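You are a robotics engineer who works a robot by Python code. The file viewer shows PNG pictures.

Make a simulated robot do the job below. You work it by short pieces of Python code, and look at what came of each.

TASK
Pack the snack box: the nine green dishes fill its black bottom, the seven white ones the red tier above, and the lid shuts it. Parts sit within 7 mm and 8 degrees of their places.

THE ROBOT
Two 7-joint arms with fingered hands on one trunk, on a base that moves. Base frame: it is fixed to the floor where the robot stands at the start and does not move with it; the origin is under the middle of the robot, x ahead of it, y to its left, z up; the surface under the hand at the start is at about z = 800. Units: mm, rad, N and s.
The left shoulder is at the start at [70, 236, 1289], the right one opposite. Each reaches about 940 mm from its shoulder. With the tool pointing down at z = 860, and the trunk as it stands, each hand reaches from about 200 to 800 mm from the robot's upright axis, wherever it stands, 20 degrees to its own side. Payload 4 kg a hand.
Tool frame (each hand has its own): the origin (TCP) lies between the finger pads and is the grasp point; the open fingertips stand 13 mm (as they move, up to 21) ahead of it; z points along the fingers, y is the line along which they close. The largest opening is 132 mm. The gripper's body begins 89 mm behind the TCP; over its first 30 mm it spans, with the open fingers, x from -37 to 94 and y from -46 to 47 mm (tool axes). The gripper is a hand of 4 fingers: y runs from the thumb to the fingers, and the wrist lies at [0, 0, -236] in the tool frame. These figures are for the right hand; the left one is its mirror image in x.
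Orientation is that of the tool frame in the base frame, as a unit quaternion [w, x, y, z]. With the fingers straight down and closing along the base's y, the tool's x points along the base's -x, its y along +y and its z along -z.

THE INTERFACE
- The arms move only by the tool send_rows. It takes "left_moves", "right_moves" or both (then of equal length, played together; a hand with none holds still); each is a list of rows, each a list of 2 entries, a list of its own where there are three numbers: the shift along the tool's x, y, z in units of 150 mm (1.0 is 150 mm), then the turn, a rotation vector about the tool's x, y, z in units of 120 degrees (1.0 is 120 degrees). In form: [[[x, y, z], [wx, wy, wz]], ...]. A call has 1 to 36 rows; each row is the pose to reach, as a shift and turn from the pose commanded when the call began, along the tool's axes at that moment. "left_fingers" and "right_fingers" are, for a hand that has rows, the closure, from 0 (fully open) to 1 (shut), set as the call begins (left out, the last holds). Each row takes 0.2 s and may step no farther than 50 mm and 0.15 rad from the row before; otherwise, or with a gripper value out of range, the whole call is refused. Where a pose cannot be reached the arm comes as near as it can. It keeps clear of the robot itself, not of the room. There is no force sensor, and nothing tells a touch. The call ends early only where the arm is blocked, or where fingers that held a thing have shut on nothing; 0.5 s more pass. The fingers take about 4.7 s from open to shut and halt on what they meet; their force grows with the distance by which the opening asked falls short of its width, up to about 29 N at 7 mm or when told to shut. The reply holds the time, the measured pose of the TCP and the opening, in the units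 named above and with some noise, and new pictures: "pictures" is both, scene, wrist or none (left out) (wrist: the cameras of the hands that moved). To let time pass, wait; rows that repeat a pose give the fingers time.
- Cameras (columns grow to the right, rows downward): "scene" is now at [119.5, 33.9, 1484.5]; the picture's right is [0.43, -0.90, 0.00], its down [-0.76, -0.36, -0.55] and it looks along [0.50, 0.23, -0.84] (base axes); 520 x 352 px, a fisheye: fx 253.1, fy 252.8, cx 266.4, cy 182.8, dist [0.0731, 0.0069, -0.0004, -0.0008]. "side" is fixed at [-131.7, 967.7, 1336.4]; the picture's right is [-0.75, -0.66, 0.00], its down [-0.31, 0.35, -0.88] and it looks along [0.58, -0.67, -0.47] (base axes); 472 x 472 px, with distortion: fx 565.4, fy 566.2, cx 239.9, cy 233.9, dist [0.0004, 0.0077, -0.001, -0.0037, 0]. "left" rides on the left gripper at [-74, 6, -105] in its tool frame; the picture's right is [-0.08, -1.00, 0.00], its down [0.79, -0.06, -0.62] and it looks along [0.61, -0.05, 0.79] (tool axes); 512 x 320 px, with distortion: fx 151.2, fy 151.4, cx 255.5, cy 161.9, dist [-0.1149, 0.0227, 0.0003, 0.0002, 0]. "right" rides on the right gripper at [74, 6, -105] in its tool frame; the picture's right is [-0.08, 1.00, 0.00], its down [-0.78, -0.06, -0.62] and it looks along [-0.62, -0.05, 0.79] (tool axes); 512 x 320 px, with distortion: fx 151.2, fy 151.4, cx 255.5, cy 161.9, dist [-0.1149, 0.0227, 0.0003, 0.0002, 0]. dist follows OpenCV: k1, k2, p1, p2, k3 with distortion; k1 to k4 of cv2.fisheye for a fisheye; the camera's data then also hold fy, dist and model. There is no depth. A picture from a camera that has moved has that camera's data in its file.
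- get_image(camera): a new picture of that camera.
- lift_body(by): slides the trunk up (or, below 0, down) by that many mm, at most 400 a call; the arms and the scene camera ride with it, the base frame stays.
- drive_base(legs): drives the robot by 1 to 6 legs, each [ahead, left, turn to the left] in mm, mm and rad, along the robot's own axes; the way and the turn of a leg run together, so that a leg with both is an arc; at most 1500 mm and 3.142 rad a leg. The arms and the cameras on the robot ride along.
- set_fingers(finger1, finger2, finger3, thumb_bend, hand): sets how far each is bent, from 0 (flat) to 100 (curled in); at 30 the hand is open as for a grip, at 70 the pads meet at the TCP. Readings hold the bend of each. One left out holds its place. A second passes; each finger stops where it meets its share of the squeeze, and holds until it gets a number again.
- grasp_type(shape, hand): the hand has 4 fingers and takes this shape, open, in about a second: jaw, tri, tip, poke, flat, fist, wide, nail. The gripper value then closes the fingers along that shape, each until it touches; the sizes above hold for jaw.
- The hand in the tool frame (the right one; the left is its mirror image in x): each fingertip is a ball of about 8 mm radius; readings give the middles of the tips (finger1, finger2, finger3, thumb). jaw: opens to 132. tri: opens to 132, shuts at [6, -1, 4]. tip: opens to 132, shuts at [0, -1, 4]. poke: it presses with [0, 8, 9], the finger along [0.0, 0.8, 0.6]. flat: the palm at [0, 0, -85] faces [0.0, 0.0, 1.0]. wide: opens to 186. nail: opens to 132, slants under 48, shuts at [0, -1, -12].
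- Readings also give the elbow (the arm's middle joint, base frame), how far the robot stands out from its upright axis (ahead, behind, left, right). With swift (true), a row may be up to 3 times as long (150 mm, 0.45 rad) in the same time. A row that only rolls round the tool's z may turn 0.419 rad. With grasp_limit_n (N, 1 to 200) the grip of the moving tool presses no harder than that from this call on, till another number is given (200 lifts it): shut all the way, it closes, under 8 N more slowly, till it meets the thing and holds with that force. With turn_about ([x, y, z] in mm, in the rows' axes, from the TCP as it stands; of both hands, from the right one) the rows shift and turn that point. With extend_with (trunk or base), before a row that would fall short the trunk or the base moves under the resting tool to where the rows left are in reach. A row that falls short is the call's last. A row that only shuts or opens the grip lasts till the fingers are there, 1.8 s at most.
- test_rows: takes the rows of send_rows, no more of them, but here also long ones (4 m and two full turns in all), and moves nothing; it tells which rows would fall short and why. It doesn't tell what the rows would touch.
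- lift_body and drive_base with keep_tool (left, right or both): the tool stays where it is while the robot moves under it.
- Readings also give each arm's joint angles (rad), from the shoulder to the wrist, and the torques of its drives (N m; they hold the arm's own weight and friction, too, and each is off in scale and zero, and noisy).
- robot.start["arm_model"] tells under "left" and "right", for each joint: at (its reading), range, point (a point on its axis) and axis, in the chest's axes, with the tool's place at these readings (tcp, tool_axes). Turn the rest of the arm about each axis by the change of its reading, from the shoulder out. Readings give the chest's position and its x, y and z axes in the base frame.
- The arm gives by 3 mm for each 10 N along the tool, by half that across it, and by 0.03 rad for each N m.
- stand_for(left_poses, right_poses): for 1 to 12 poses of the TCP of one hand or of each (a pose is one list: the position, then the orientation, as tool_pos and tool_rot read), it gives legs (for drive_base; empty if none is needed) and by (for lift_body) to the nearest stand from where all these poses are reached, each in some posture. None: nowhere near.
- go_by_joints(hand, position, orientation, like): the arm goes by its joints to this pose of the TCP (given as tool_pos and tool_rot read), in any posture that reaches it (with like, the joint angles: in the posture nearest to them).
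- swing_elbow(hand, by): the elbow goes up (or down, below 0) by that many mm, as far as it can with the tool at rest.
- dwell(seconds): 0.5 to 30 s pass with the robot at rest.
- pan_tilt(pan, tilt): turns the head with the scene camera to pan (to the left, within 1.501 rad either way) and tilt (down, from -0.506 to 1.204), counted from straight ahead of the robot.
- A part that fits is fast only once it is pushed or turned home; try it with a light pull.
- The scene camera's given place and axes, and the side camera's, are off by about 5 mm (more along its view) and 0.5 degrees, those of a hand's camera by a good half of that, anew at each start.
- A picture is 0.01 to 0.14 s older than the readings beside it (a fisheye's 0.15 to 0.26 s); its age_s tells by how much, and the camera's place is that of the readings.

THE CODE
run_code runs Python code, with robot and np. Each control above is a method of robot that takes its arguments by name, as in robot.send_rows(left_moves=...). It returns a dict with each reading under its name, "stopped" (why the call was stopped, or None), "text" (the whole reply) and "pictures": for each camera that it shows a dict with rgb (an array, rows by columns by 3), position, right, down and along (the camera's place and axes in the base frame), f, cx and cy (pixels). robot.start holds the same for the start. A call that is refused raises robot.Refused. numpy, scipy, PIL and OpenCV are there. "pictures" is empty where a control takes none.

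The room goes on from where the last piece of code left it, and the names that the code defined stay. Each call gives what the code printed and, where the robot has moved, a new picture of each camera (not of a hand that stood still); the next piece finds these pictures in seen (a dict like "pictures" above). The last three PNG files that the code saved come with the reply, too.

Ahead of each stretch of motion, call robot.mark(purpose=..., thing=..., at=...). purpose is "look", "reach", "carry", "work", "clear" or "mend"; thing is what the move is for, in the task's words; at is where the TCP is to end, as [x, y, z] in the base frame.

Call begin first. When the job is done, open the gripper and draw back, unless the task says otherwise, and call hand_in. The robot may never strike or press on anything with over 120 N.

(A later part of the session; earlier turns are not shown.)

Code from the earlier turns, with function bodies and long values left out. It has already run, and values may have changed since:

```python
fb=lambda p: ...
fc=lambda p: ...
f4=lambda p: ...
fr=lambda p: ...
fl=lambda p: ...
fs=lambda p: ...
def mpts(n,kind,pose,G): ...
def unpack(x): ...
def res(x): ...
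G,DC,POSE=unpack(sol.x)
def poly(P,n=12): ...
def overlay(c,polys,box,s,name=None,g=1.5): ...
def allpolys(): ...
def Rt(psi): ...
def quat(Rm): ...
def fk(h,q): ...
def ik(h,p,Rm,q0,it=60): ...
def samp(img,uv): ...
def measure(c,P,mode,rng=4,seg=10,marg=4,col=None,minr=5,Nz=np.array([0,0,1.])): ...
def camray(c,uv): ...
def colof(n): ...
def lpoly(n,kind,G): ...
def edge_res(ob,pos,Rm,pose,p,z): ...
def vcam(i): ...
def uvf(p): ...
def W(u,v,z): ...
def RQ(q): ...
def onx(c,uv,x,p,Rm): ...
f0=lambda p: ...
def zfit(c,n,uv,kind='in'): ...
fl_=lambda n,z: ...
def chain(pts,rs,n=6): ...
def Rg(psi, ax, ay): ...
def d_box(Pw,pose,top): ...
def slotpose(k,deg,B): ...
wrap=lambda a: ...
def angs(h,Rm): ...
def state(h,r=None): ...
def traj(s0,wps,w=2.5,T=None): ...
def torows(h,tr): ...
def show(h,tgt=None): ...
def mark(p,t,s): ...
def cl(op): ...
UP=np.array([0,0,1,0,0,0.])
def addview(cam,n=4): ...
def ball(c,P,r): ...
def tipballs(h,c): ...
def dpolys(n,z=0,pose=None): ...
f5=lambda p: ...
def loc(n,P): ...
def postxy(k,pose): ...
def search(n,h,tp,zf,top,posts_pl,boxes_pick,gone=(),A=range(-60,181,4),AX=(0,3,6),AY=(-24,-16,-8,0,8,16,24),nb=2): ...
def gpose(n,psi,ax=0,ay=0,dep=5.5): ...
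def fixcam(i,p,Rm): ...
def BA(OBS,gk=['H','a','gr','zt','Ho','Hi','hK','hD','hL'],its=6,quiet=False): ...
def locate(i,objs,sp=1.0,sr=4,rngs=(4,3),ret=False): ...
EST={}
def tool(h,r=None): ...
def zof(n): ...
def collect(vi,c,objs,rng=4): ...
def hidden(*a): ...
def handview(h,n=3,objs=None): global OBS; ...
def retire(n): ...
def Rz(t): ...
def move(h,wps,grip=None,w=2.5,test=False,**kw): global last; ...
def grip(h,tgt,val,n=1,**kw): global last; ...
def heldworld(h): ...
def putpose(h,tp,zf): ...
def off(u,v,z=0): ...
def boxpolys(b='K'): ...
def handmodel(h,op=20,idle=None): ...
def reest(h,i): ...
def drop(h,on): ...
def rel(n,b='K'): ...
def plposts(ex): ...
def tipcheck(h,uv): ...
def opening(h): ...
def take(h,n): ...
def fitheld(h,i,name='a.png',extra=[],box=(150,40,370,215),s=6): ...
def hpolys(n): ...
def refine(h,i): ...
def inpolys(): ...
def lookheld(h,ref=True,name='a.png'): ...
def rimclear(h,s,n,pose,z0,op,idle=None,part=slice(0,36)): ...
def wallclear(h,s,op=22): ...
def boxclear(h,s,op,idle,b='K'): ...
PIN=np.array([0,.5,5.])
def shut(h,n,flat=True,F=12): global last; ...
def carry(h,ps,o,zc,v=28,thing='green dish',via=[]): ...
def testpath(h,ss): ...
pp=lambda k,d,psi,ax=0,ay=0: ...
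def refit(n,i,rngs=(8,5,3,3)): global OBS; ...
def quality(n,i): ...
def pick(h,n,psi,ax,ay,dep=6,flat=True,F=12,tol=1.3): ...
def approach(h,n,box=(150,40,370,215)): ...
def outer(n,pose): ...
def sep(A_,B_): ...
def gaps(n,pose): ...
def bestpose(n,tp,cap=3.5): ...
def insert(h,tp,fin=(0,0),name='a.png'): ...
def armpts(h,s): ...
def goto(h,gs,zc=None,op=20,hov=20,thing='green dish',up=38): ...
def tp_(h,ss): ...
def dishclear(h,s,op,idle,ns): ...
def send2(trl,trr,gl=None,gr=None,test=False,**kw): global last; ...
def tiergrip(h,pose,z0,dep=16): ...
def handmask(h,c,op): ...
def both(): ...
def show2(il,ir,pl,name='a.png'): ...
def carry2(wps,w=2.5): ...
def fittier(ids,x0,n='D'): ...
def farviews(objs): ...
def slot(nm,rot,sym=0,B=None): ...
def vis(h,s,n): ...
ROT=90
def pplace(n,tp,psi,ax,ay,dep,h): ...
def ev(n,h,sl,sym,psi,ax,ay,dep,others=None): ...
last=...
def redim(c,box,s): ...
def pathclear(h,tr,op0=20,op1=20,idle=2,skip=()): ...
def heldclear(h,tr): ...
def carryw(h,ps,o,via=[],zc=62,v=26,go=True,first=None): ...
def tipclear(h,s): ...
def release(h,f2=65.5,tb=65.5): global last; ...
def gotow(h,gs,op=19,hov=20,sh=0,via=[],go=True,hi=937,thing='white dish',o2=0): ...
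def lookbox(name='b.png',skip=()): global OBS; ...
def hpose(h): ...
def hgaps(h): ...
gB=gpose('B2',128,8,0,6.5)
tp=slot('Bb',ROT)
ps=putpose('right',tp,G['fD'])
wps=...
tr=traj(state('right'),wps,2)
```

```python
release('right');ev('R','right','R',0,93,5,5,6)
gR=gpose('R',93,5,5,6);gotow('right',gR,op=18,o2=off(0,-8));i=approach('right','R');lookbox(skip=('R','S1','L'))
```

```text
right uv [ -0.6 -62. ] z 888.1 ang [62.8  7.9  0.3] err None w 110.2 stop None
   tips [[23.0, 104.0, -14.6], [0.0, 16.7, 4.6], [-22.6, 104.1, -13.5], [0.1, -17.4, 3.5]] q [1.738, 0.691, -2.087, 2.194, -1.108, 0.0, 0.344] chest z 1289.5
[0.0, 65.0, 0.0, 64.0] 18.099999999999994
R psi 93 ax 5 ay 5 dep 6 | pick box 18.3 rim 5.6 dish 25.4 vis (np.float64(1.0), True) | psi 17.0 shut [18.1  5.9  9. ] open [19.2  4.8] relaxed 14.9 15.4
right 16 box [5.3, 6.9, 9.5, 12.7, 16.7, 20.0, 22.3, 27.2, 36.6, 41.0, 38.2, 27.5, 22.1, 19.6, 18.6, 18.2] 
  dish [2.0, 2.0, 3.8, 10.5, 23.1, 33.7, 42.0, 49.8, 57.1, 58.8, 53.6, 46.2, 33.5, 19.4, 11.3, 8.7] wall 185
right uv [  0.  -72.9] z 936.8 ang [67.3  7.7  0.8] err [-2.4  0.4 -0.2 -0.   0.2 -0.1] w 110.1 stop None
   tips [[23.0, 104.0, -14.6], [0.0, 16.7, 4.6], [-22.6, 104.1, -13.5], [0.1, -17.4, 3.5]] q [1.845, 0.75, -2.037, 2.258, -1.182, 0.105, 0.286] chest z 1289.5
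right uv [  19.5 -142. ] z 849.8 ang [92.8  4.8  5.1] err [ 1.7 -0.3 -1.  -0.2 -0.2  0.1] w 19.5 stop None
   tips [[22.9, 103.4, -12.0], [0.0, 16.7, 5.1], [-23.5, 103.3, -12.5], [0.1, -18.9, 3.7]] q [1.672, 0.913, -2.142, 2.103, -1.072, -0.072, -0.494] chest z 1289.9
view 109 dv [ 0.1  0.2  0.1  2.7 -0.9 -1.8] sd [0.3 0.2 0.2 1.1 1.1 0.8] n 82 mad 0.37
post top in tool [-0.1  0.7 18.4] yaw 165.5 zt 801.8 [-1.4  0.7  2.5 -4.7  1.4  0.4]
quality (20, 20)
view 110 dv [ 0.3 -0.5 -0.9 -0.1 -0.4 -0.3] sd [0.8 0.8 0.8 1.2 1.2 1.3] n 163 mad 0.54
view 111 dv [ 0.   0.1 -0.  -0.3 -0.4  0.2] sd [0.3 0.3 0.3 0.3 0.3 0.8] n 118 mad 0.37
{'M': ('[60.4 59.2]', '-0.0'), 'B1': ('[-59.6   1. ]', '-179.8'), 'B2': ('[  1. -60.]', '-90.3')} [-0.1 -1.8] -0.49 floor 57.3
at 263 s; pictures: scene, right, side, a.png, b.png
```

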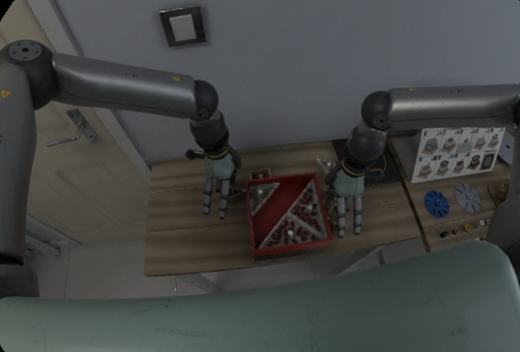

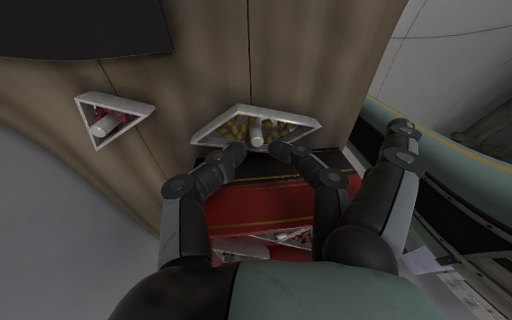

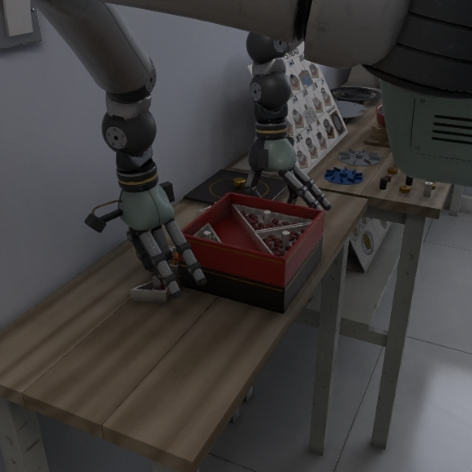

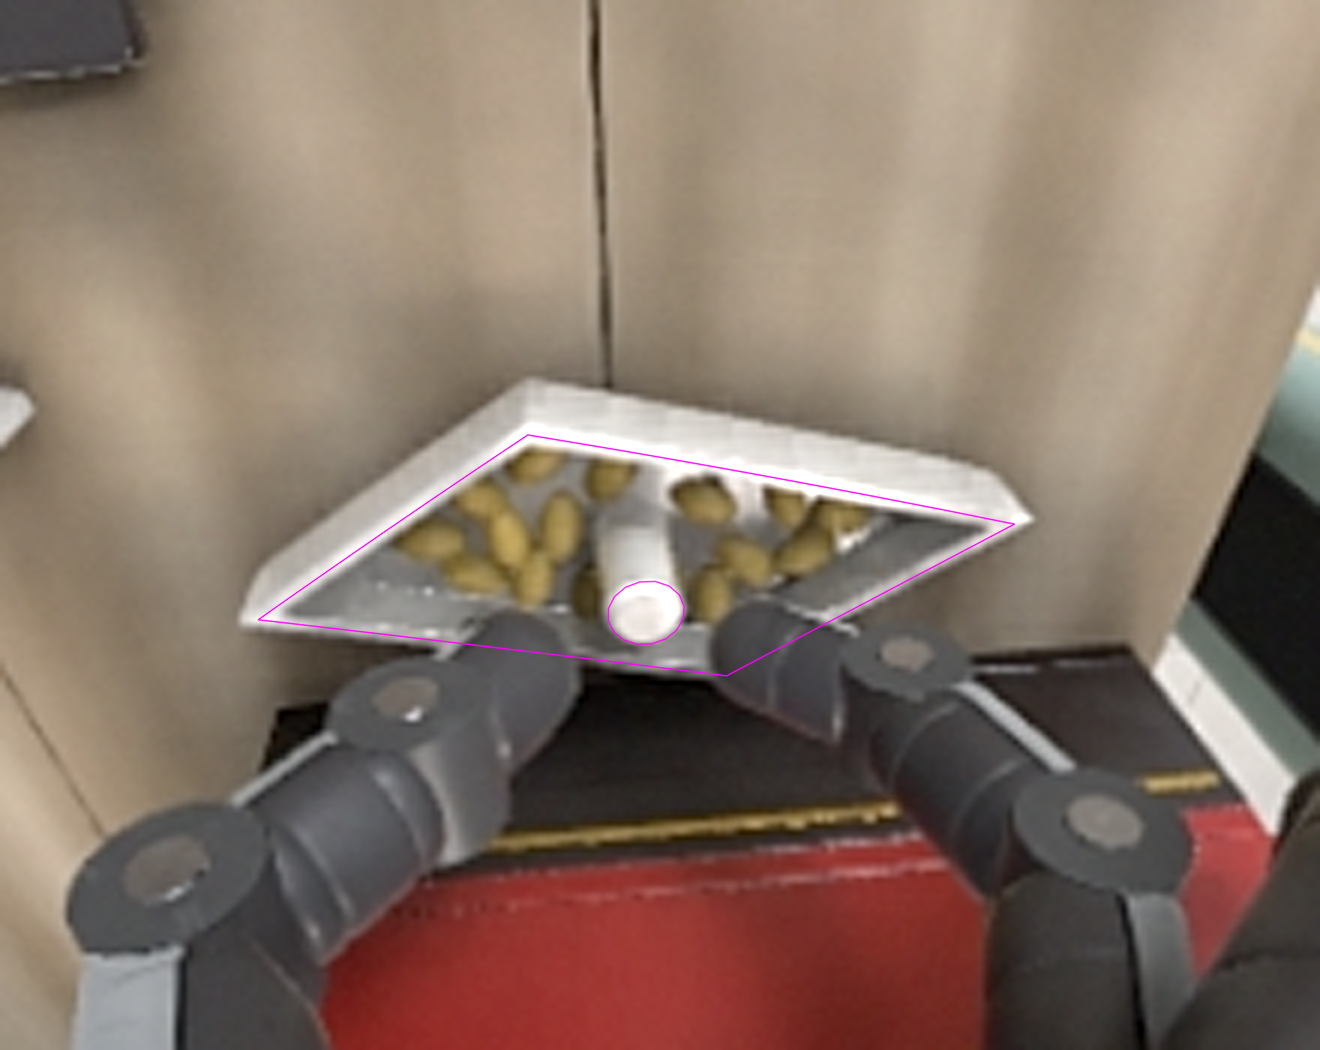

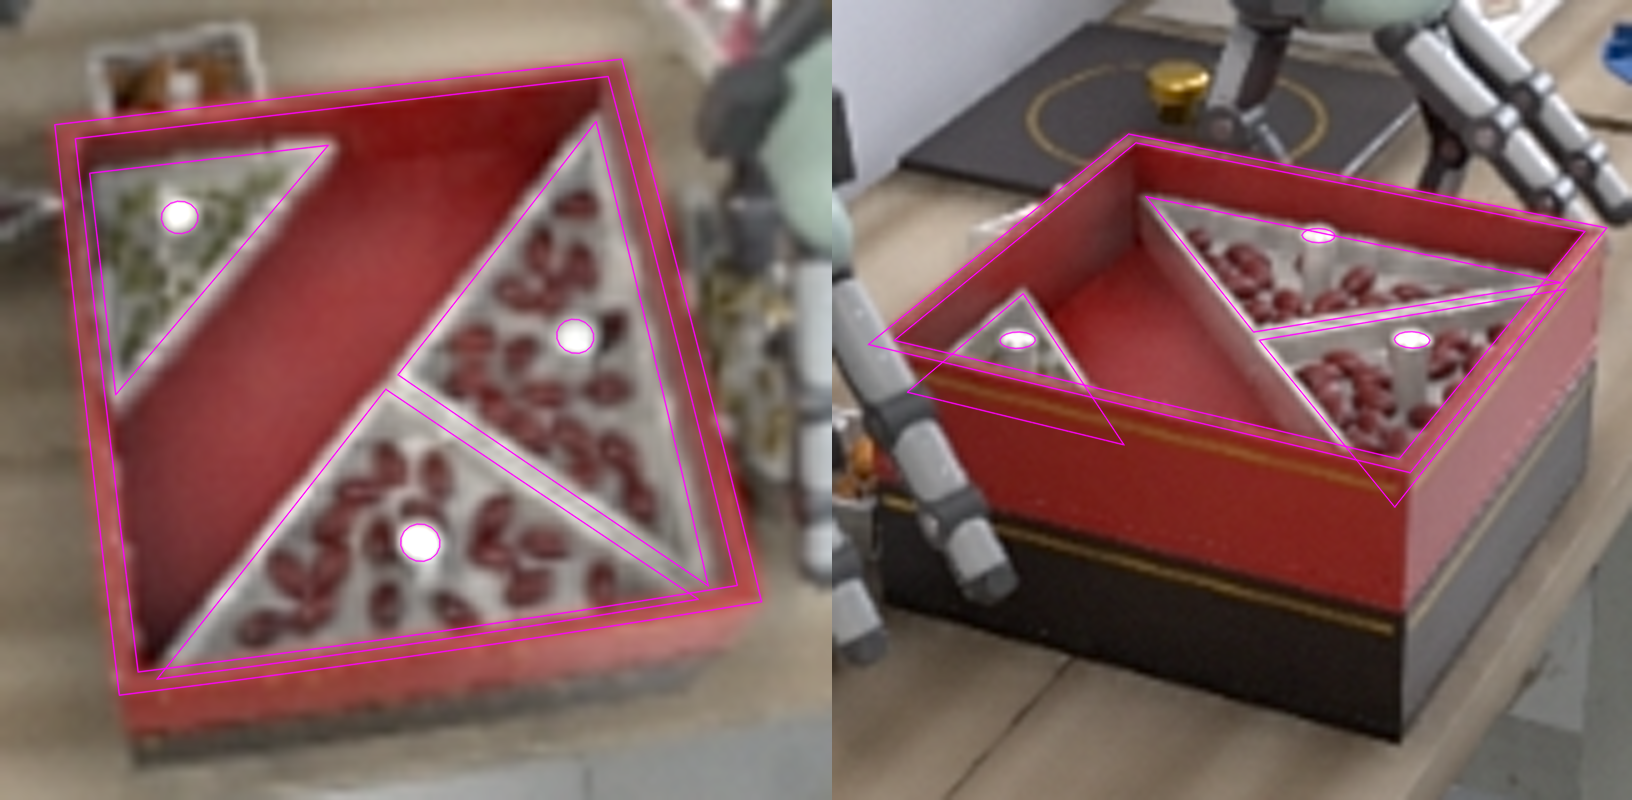

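```python
reest('right',i);pick('right','R',93,5,5,dep=6);print(last['right_bend'])
tp=slot('R',ROT);ps=putpose('right',tp,G['fD']);print(ps)
carryw('right',ps,off(-7,7,30),zc=62);i=lookheld('right');print(last['right_bend']);b=bestpose('R',tp)
```

```text
right uv [  17.9 -140.4] z 830.5 ang [92.8  4.8  5.1] err [-0.3  0.8 -0.3 -0.2 -0.2  0.1] w 19.5 stop None
   tips [[22.9, 103.4, -12.0], [0.0, 16.7, 5.1], [-23.5, 103.3, -12.5], [0.1, -18.9, 3.7]] q [1.625, 0.894, -2.15, 2.072, -1.037, -0.101, -0.511] chest z 1289.9
view 112 dv [-0.2  0.1 -0.3  0.   0.  -0.8] sd [0.3 0.2 0.3 1.4 1.3 0.8] n 45 mad 0.21
off in tool [-0.4 -0.7 -0. ] (17, 17)
pinch point in tool [0.4 1.2 5. ]
right uv [  18.1 -140.4] z 830.5 ang [92.9  4.8  5.3] err None w 9.1 stop None
   tips [[24.0, 92.3, -3.5], [0.4, 9.6, 4.6], [-23.2, 92.7, -4.6], [-0.5, -14.3, 3.4]] q [1.625, 0.894, -2.15, 2.072, -1.037, -0.103, -0.511] chest z 1289.9
[2.0, 69.0, 1.0, 67.0]
[491.42074757 287.26039184 888.10531135  16.84361254   4.83284779
   5.14828443]
held-box [17, 17, 17, 17, 17, 17, 15, 10, 15, 19, 19, 19, 19, 19, 19, 19, 19, 19, 15, 9, 8, 8, 8] 
held-dish [41, 38, 30, 24, 25, 24, 25, 30, 36, 32, 28, 27, 27, 28, 32, 37, 40, 37, 28, 20, 16, 10, 8]
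hand-box 17.7
right uv [ 59.5 -17.2] z 915.9 ang [17.   4.7  4.7] err [-1.5  0.8 -2.2  0.2 -0.1 -0.4] w 105.2 stop None
   tips [[22.9, 103.5, -13.2], [0.4, 9.6, 4.6], [-23.3, 103.3, -13.4], [-0.5, -14.3, 3.4]] q [1.693, 0.632, -1.918, 2.145, -1.18, -0.115, 1.187] chest z 1290.3
view 113 dv [ 0.1  0.2  0.4 -0.4  0.5 -1.1] sd [0.2 0.2 0.1 1.2 0.8 1. ] n 83 mad 0.37
zt 801.8 floor 57.3 {'M': ('[60.4 59.3]', '-0.1'), 'B1': ('[-59.6   1.1]', '-179.8'), 'B2': ('[  0.6 -59.9]', '-90.2')}
held R dx [ 0.3 -2.4 -0.2 -0.3 -0.8 -1.1 -0. ] sd [0.2 0.2 0.4 0.6 0.9 0.4 0.2] n 46 mad 0.22 | in box [ 59.3 -17.2] bottom 85.6 yaw 91.3 tilt [-0.4 -0.3]
[1.0, 69.0, 1.0, 67.0]
best shift [-1.6  1.7] -0.0 {'+u': 2.7, '-v': 4.4, 'M': 1.8, 'B2': 1.8}
at 272 s; pictures: scene, right, side, c.png, a.png
```

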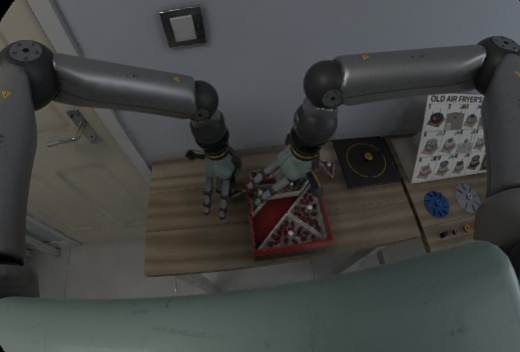

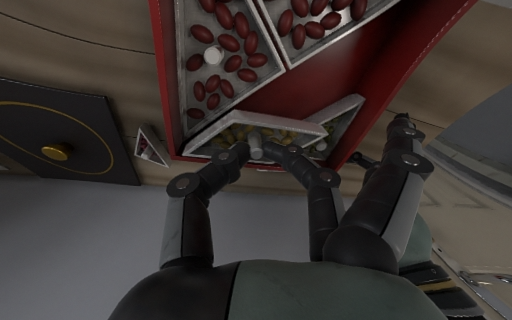

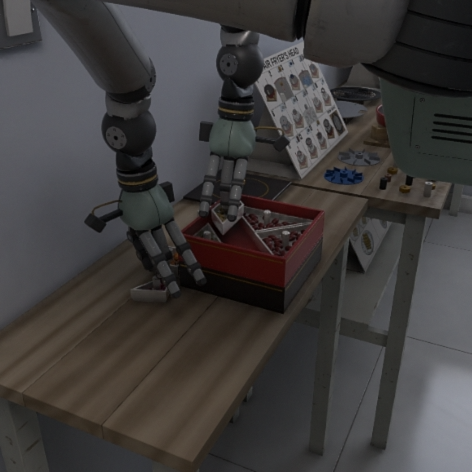

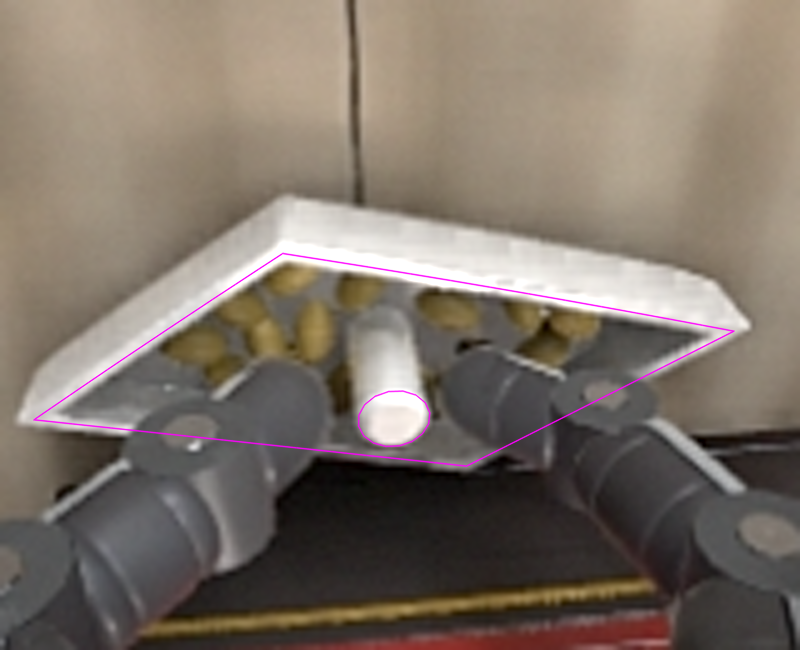

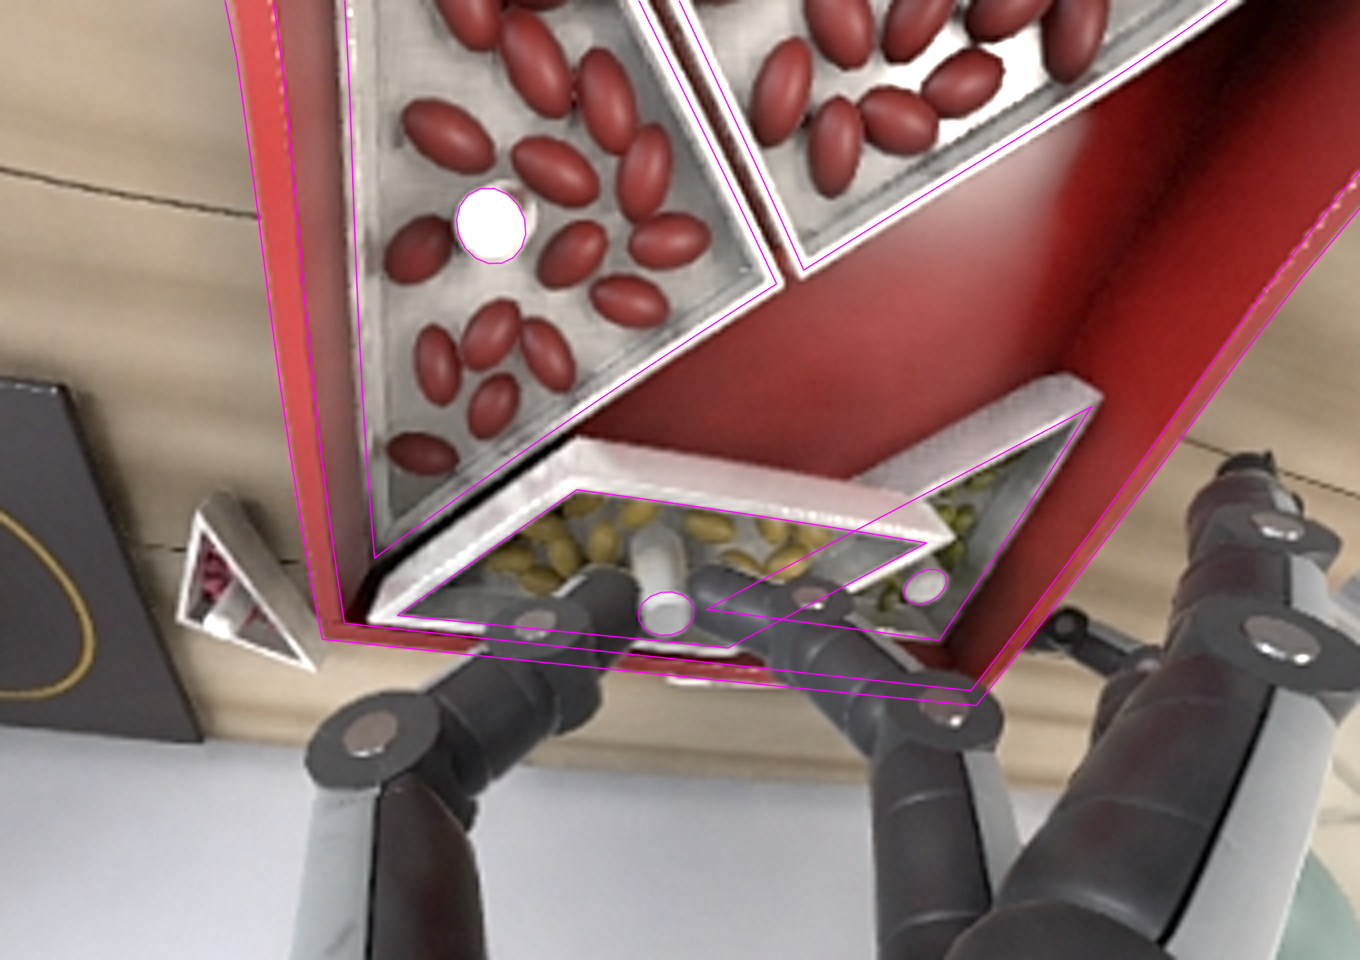

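```python
tp=slot('R',ROT);ps=putpose('right',tp,G['fD'])
wps=[(ps+off(-5.5,5.6,26.5),2),(ps+off(-4.5,4.6,23.5),2.5),(ps+off(-2,2.1,10),6),(ps+off(0,0,2),4),(ps+off(.4,-.4,-.6),2.5)]
tr=traj(state('right'),wps,2);heldclear('right',tr);print(boxclear('right',tr[-1],9,2,'D'),dishclear('right',tr[-1],18,2,['M','B1','B2']))
move('right',wps,w=2);i=lookheld('right',False);hgaps('right')
```

```text
held-box [8, 7, 6, 6, 5, 4, 3, 2, 1, 1, 1] 
held-dish [6, 5, 4, 2, 3, 3, 3, 5, 2, 2, 2]
[17.2  6.   7. ] 14.9
right uv [ 68.6 -23.2] z 888.7 ang [16.   4.7  4.8] err [0.8 0.6 1.1 0.2 0.  0.1] w 105.2 stop None
   tips [[22.9, 103.5, -13.2], [0.4, 9.6, 4.6], [-23.3, 103.3, -13.4], [-0.5, -14.3, 3.4]] q [1.635, 0.634, -1.944, 2.082, -1.141, -0.161, 1.129] chest z 1290.3
view 114 dv [-0.1 -0.3  0.3 -0.5  0.5 -0.3] sd [0.2 0.2 0.2 1.2 0.8 1. ] n 69 mad 0.34
held R dx [ 0.3 -2.2 -0.  -0.9  0.2 -1.3 -0. ] sd [0.2 0.2 0.4 0.6 0.9 0.4 0.2] n 46 mad 0.21 | in box [ 68.8 -22.9] bottom 57.3 yaw 90.5 tilt [ 0.7 -0.5]
{'+u': -0.8, '-v': 2.4, 'M': 1.2, 'B2': 2.4}
at 274 s; pictures: scene, right, side, a.png
```

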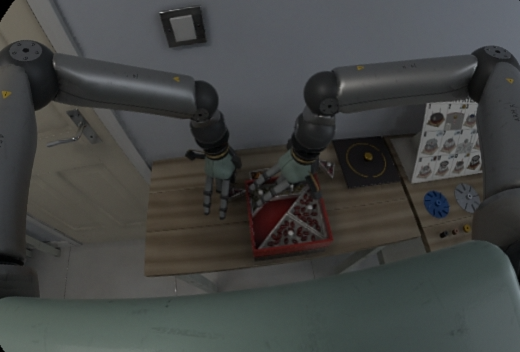

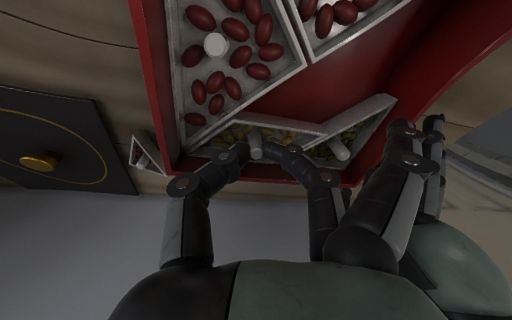

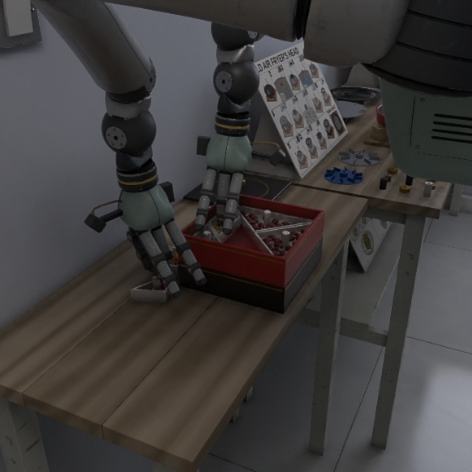

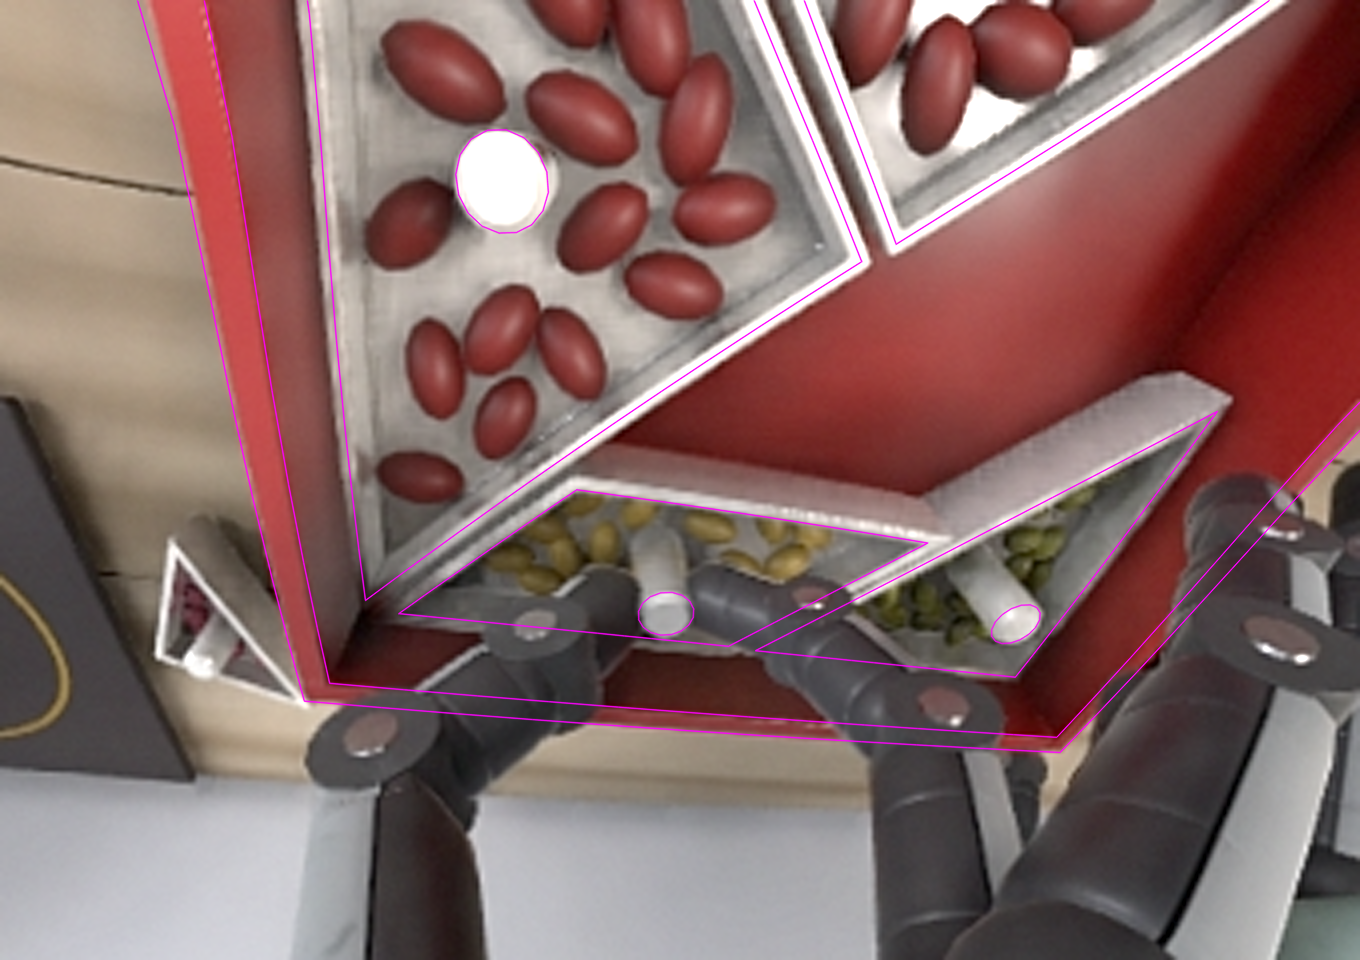

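```python
release('right');ev('S2','right','Sk',0,115,1.5,5,4.8,['S2'])
gS2=gpose('S2',115,1.5,5,4.8);gotow('right',gS2,op=16);i=approach('right','S2');lookbox(skip=('S2','S1','L'));print(opening('right'))
```

```text
right uv [ 69.  -23.8] z 888.3 ang [16.   4.7  4.8] err None w 108.2 stop None
   tips [[23.0, 102.0, -12.3], [-0.1, 16.5, 4.8], [-23.3, 103.3, -13.4], [0.0, -18.4, 2.8]] q [1.635, 0.634, -1.944, 2.082, -1.141, -0.161, 1.131] chest z 1290.4
[2.0, 65.0, 1.0, 64.0] 18.9
S2 psi 115 ax 1.5 ay 5 dep 4.8 | pick box 64.8 rim 1.2 dish 99.0 vis (np.float64(1.0), True) | psi 92.0 shut [ 6.8  4.8 24.7] open [3.4 4.6] relaxed 18.2 10.8
right 25 box [3.7, 4.3, 5.6, 8.1, 15.2, 21.4, 24.3, 24.6, 26.6, 26.0, 25.4, 25.3, 26.4, 31.3, 39.7, 46.8, 58.8, 73.3, 80.5, 82.3, 80.2, 75.4, 71.0, 68.7, 67.8] 
  dish [1.9, 1.9, 3.6, 11.9, 24.2, 32.1, 35.4, 38.0, 43.4, 47.3, 47.0, 47.2, 49.5, 54.5, 61.8, 68.5, 79.2, 85.9, 80.5, 69.1, 53.0, 36.8, 22.0, 13.2, 10.1] wall 55
right uv [ 76.3 -35.6] z 938.6 ang [24.6  4.5  5.1] err [-0.9  0.8  1.6 -0.1  0.1  0.3] w 108.5 stop None
   tips [[23.0, 102.0, -12.3], [-0.1, 16.5, 4.8], [-23.3, 103.3, -13.4], [0.0, -18.4, 2.8]] q [1.758, 0.686, -1.916, 2.124, -1.189, -0.028, 0.986] chest z 1288.5
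right uv [ 156.6 -168.9] z 851.6 ang [114.8   1.4   5. ] err [-0.3 -1.2 -0.4 -0.2 -0.1  0. ] w 17.7 stop None
   tips [[23.0, 102.0, -12.3], [-0.1, 16.5, 4.8], [-23.4, 100.9, -10.8], [0.0, -18.4, 2.8]] q [1.698, 0.728, -2.164, 1.632, -1.038, 0.15, -1.108] chest z 1288.3
view 115 dv [ 0.1  0.2 -0.4  0.9  0.8  1.7] sd [0.3 0.3 0.4 1.2 1.3 1. ] n 37 mad 0.6
post top in tool [ 0.5 -1.  20.1] yaw 112.3 zt 801.8 [-1.4  0.7  2.4 -4.7  1.4  0.4]
quality (8, 9)
view 116 dv [-0.2 -0.1 -1.5  0.3  0.3  0.5] sd [0.9 0.9 0.8 1.3 1.3 1.4] n 168 mad 0.6
view 117 dv [-0.   0.1 -0.1 -0.2 -0.1  0.5] sd [0.3 0.3 0.3 0.3 0.3 0.8] n 141 mad 0.34
{'M': ('[60.4 59.4]', '-0.0'), 'B1': ('[-59.6   1.2]', '-179.8'), 'B2': ('[  0.5 -59.9]', '-90.3'), 'R': ('[ 69.4 -22.9]', '89.9')} [-0.2 -1.8] -0.5 floor 57.3
18.9
at 282 s; pictures: scene, right, side, a.png, b.png
```

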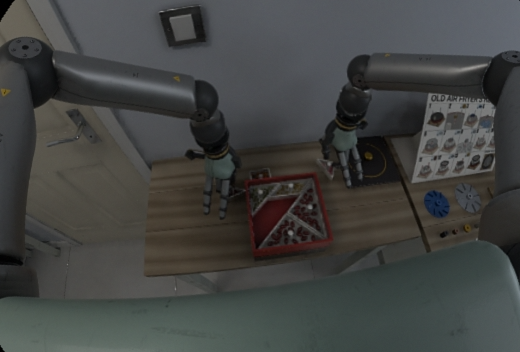

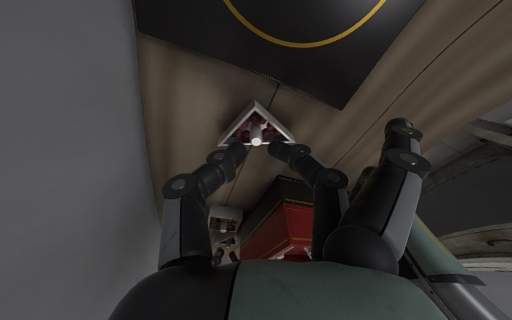

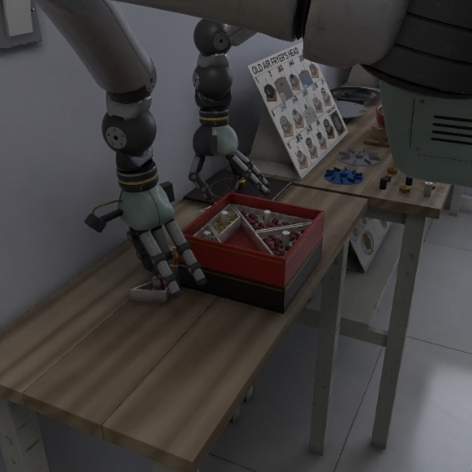

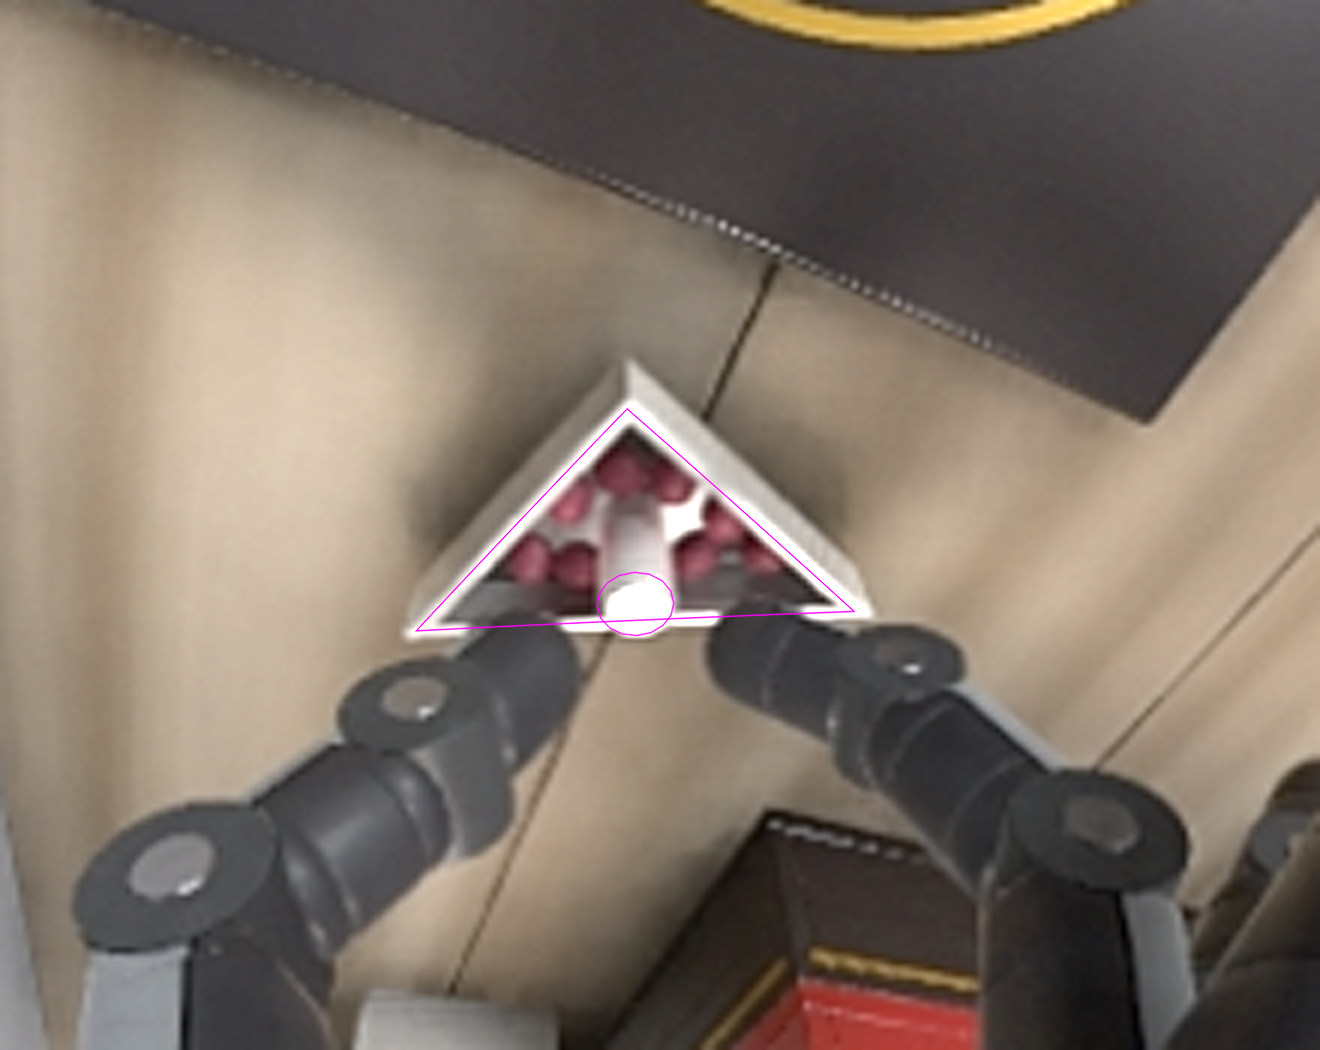

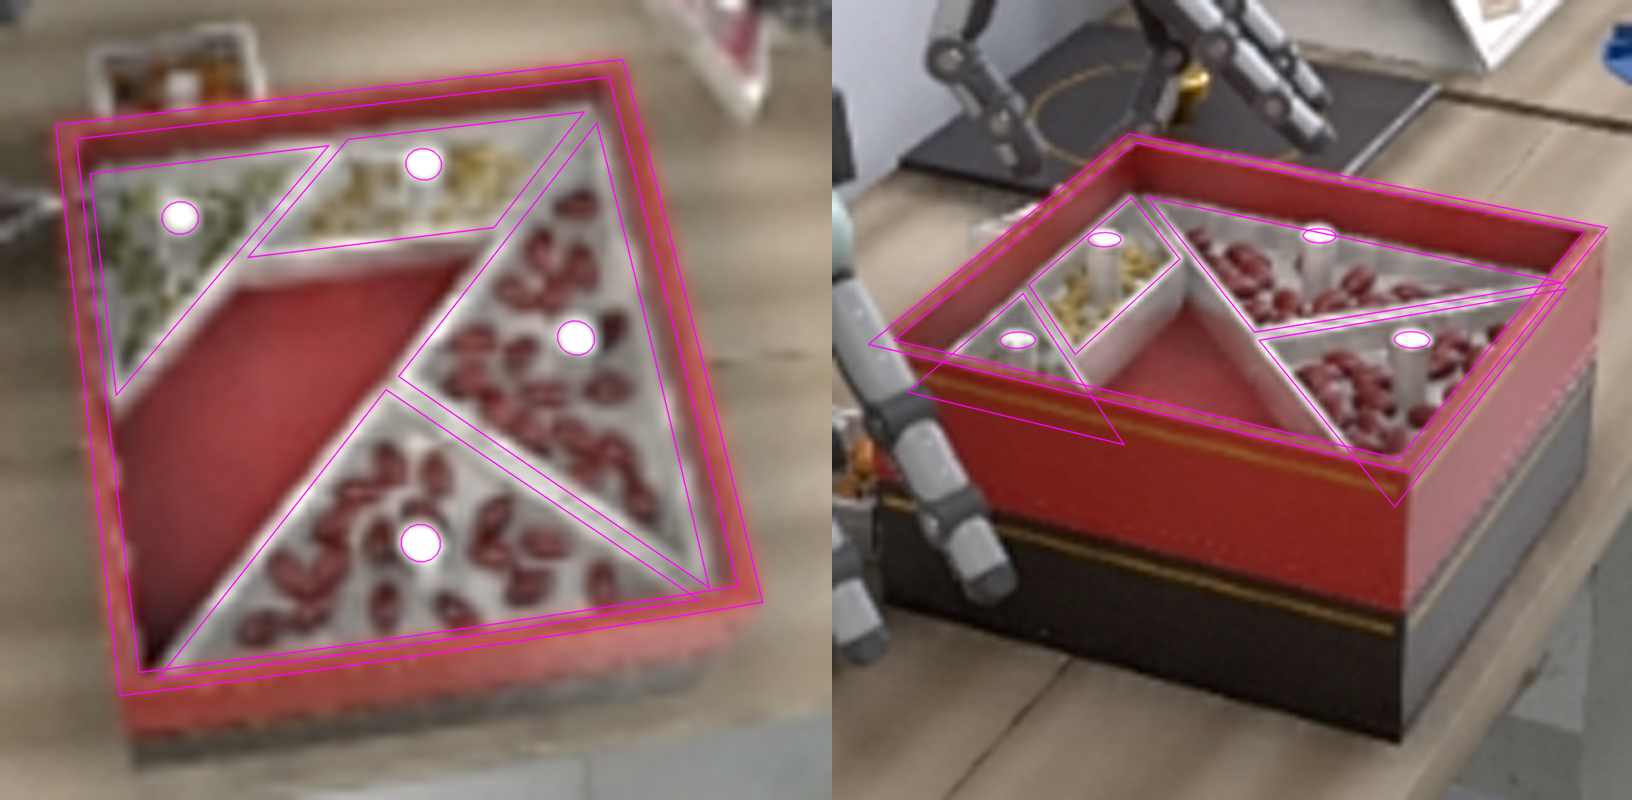

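```python
reest('right',i);print(rimclear('right',gpose('S2',115,1.5,5,4.6),'S2',POSE['S2'],G['zt'],17.7))
pick('right','S2',115,1.5,5,dep=4.6,flat=False,F=10);print(last['right_bend'])
```

```text
1.2260480784564223
right uv [ 158.6 -167.8] z 833.4 ang [115.2   1.4   4.5] err [ 1.3  0.4  1.2  0.2 -0.1 -0.5] w 18.3 stop None
   tips [[23.0, 102.0, -12.3], [-0.1, 16.5, 4.8], [-23.4, 100.9, -10.8], [0.5, -17.3, 2.6]] q [1.662, 0.705, -2.169, 1.597, -1.016, 0.136, -1.124] chest z 1288.3
view 118 dv [ 0.5  0.4 -0.2  0.8  0.7  1. ] sd [0.3 0.2 0.3 1.2 1.3 1.1] n 31 mad 0.37
off in tool [ 0.5 -0.4 -1.9] (2, 5)
Traceback (most recent call last):
  File "code111", line 2, in <module>
    pick('right','S2',115,1.5,5,dep=4.6,flat=False,F=10);print(last['right_bend'])
    ~~~~^^^^^^^^^^^^^^^^^^^^^^^^^^^^^^^^^^^^^^^^^^^^^^^^
  File "code58", line 6, in pick
    if abs(d[0])>tol or abs(d[1])>2.5 or abs(d[2])>1.8 or q[0]<5: raise RuntimeError('not centred')
                                                                  ^^^^^^^^^^^^^^^^^^^^^^^^^^^^^^^^^
RuntimeError: not centred
at 283 s; pictures: scene, right, side, c.png
```

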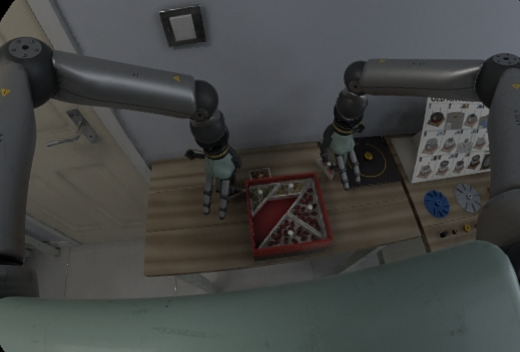

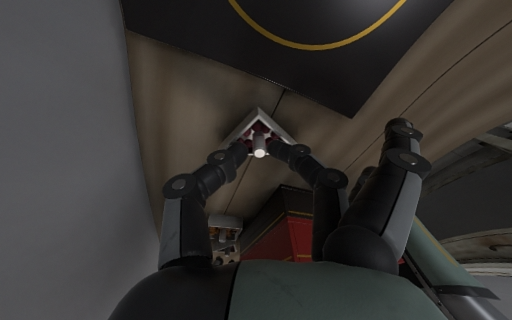

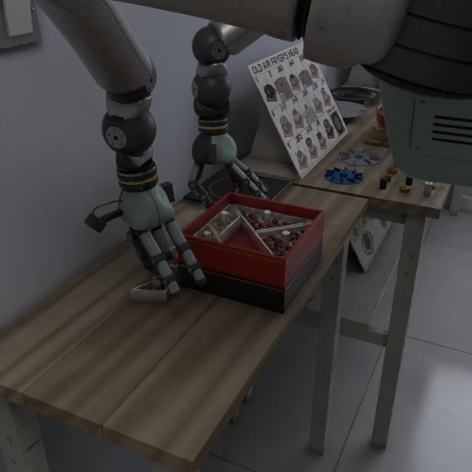

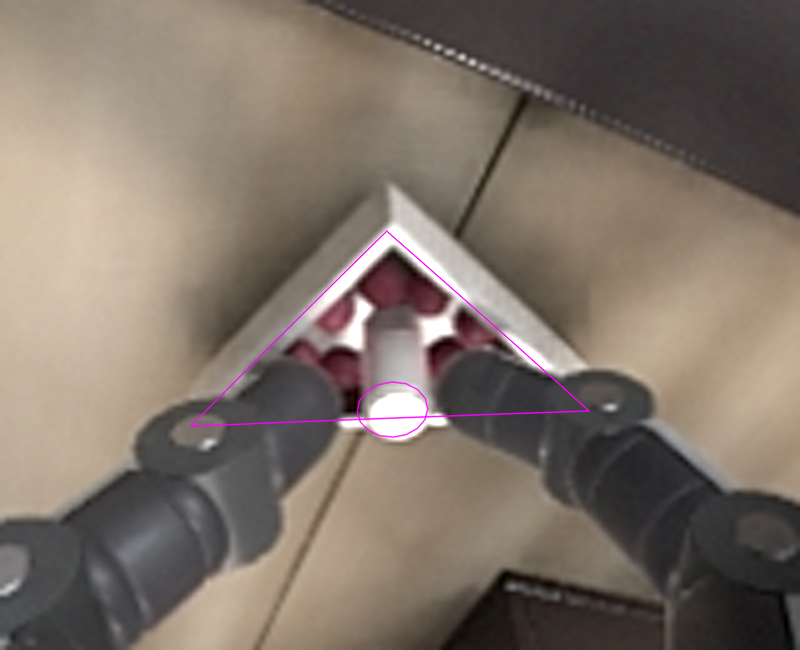

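```python
h='right';p,Rm=tool(h);EST[h]=(p-[0,0,.6],Rm);tg=state(h)-UP*1.1
e=(tg[:3]-Rm@PIN,Rm);rows=torows(h,[tg]);EST[h]=e;take(h,'S2')
last=robot.send_rows(right_moves=rows,right_fingers=1.,grasp_limit_n=10);EST.pop(h);show(h);EST[h]=e;print(opening(h));assert 5<opening(h)<12
tp=slot('Sk',ROT);ps=putpose('right',tp,G['fD']);print(ps,boxclear(h,ps+off(12,-7,30),10,26,'D'),boxclear(h,ps+off(8,-4,15),10,26,'D'))
carryw('right',ps,off(12,-7,30),zc=62);i=lookheld('right');print(last['right_bend']);b=bestpose('S2',tp)
```

```text
pinch point in tool [-0.5  0.9  6.6]
right uv [ 158.  -166.6] z 830.2 ang [115.3   1.6   4.7] err None w 9.5 stop None
   tips [[23.0, 102.0, -12.3], [-0.3, 15.3, 5.7], [-23.4, 100.9, -10.8], [0.0, -12.8, 4.2]] q [1.656, 0.703, -2.171, 1.595, -1.012, 0.134, -1.124] chest z 1288.2
12.100000000000001
Traceback (most recent call last):
  File "code112", line 3, in <module>
    last=robot.send_rows(right_moves=rows,right_fingers=1.,grasp_limit_n=10);EST.pop(h);show(h);EST[h]=e;print(opening(h));assert 5<opening(h)<12
                                                                                                                                  ^^^^^^^^^^^^^^^
AssertionError
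at 284 s; pictures: scene, right, side
```

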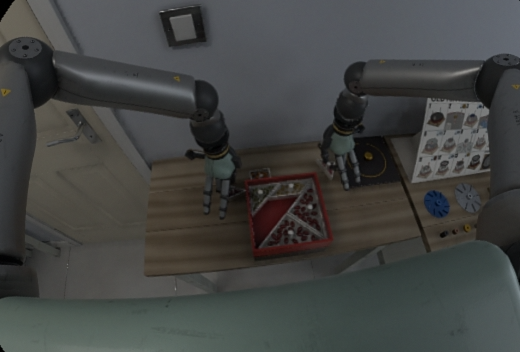

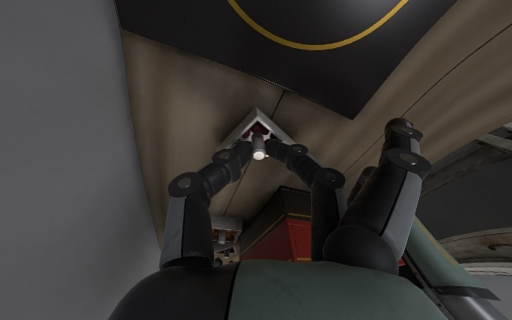

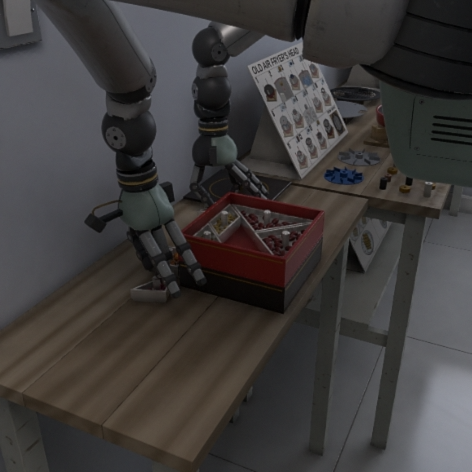

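```python
r=robot.get_image(camera='right');print({k:r[k] for k in r if k.startswith('right_') or k=='clock'})
if 'right_tool_pos' in r: last=r
i=handview('right');fitheld('right',i,name='a.png',box=(170,70,350,210),s=7)
```

```text
{}
view 119 dv [ 0.5  0.5  0.2 -0.2  0.4  0. ] sd [0.4 0.2 0.3 1.2 1.3 1. ] n 29 mad 0.23
held S2 dx [-0.4  0.4 -0.3  0.1  0.  -0.5 -0.2] sd [0.3 0.3 0.6 1.9 2.4 1.6 0.3] n 16 mad 0.31 | in box [ 157.7 -164.2] bottom -1.0 yaw 113.3 tilt [ 0.1 -0.1]
at 284 s; pictures: a.png
```

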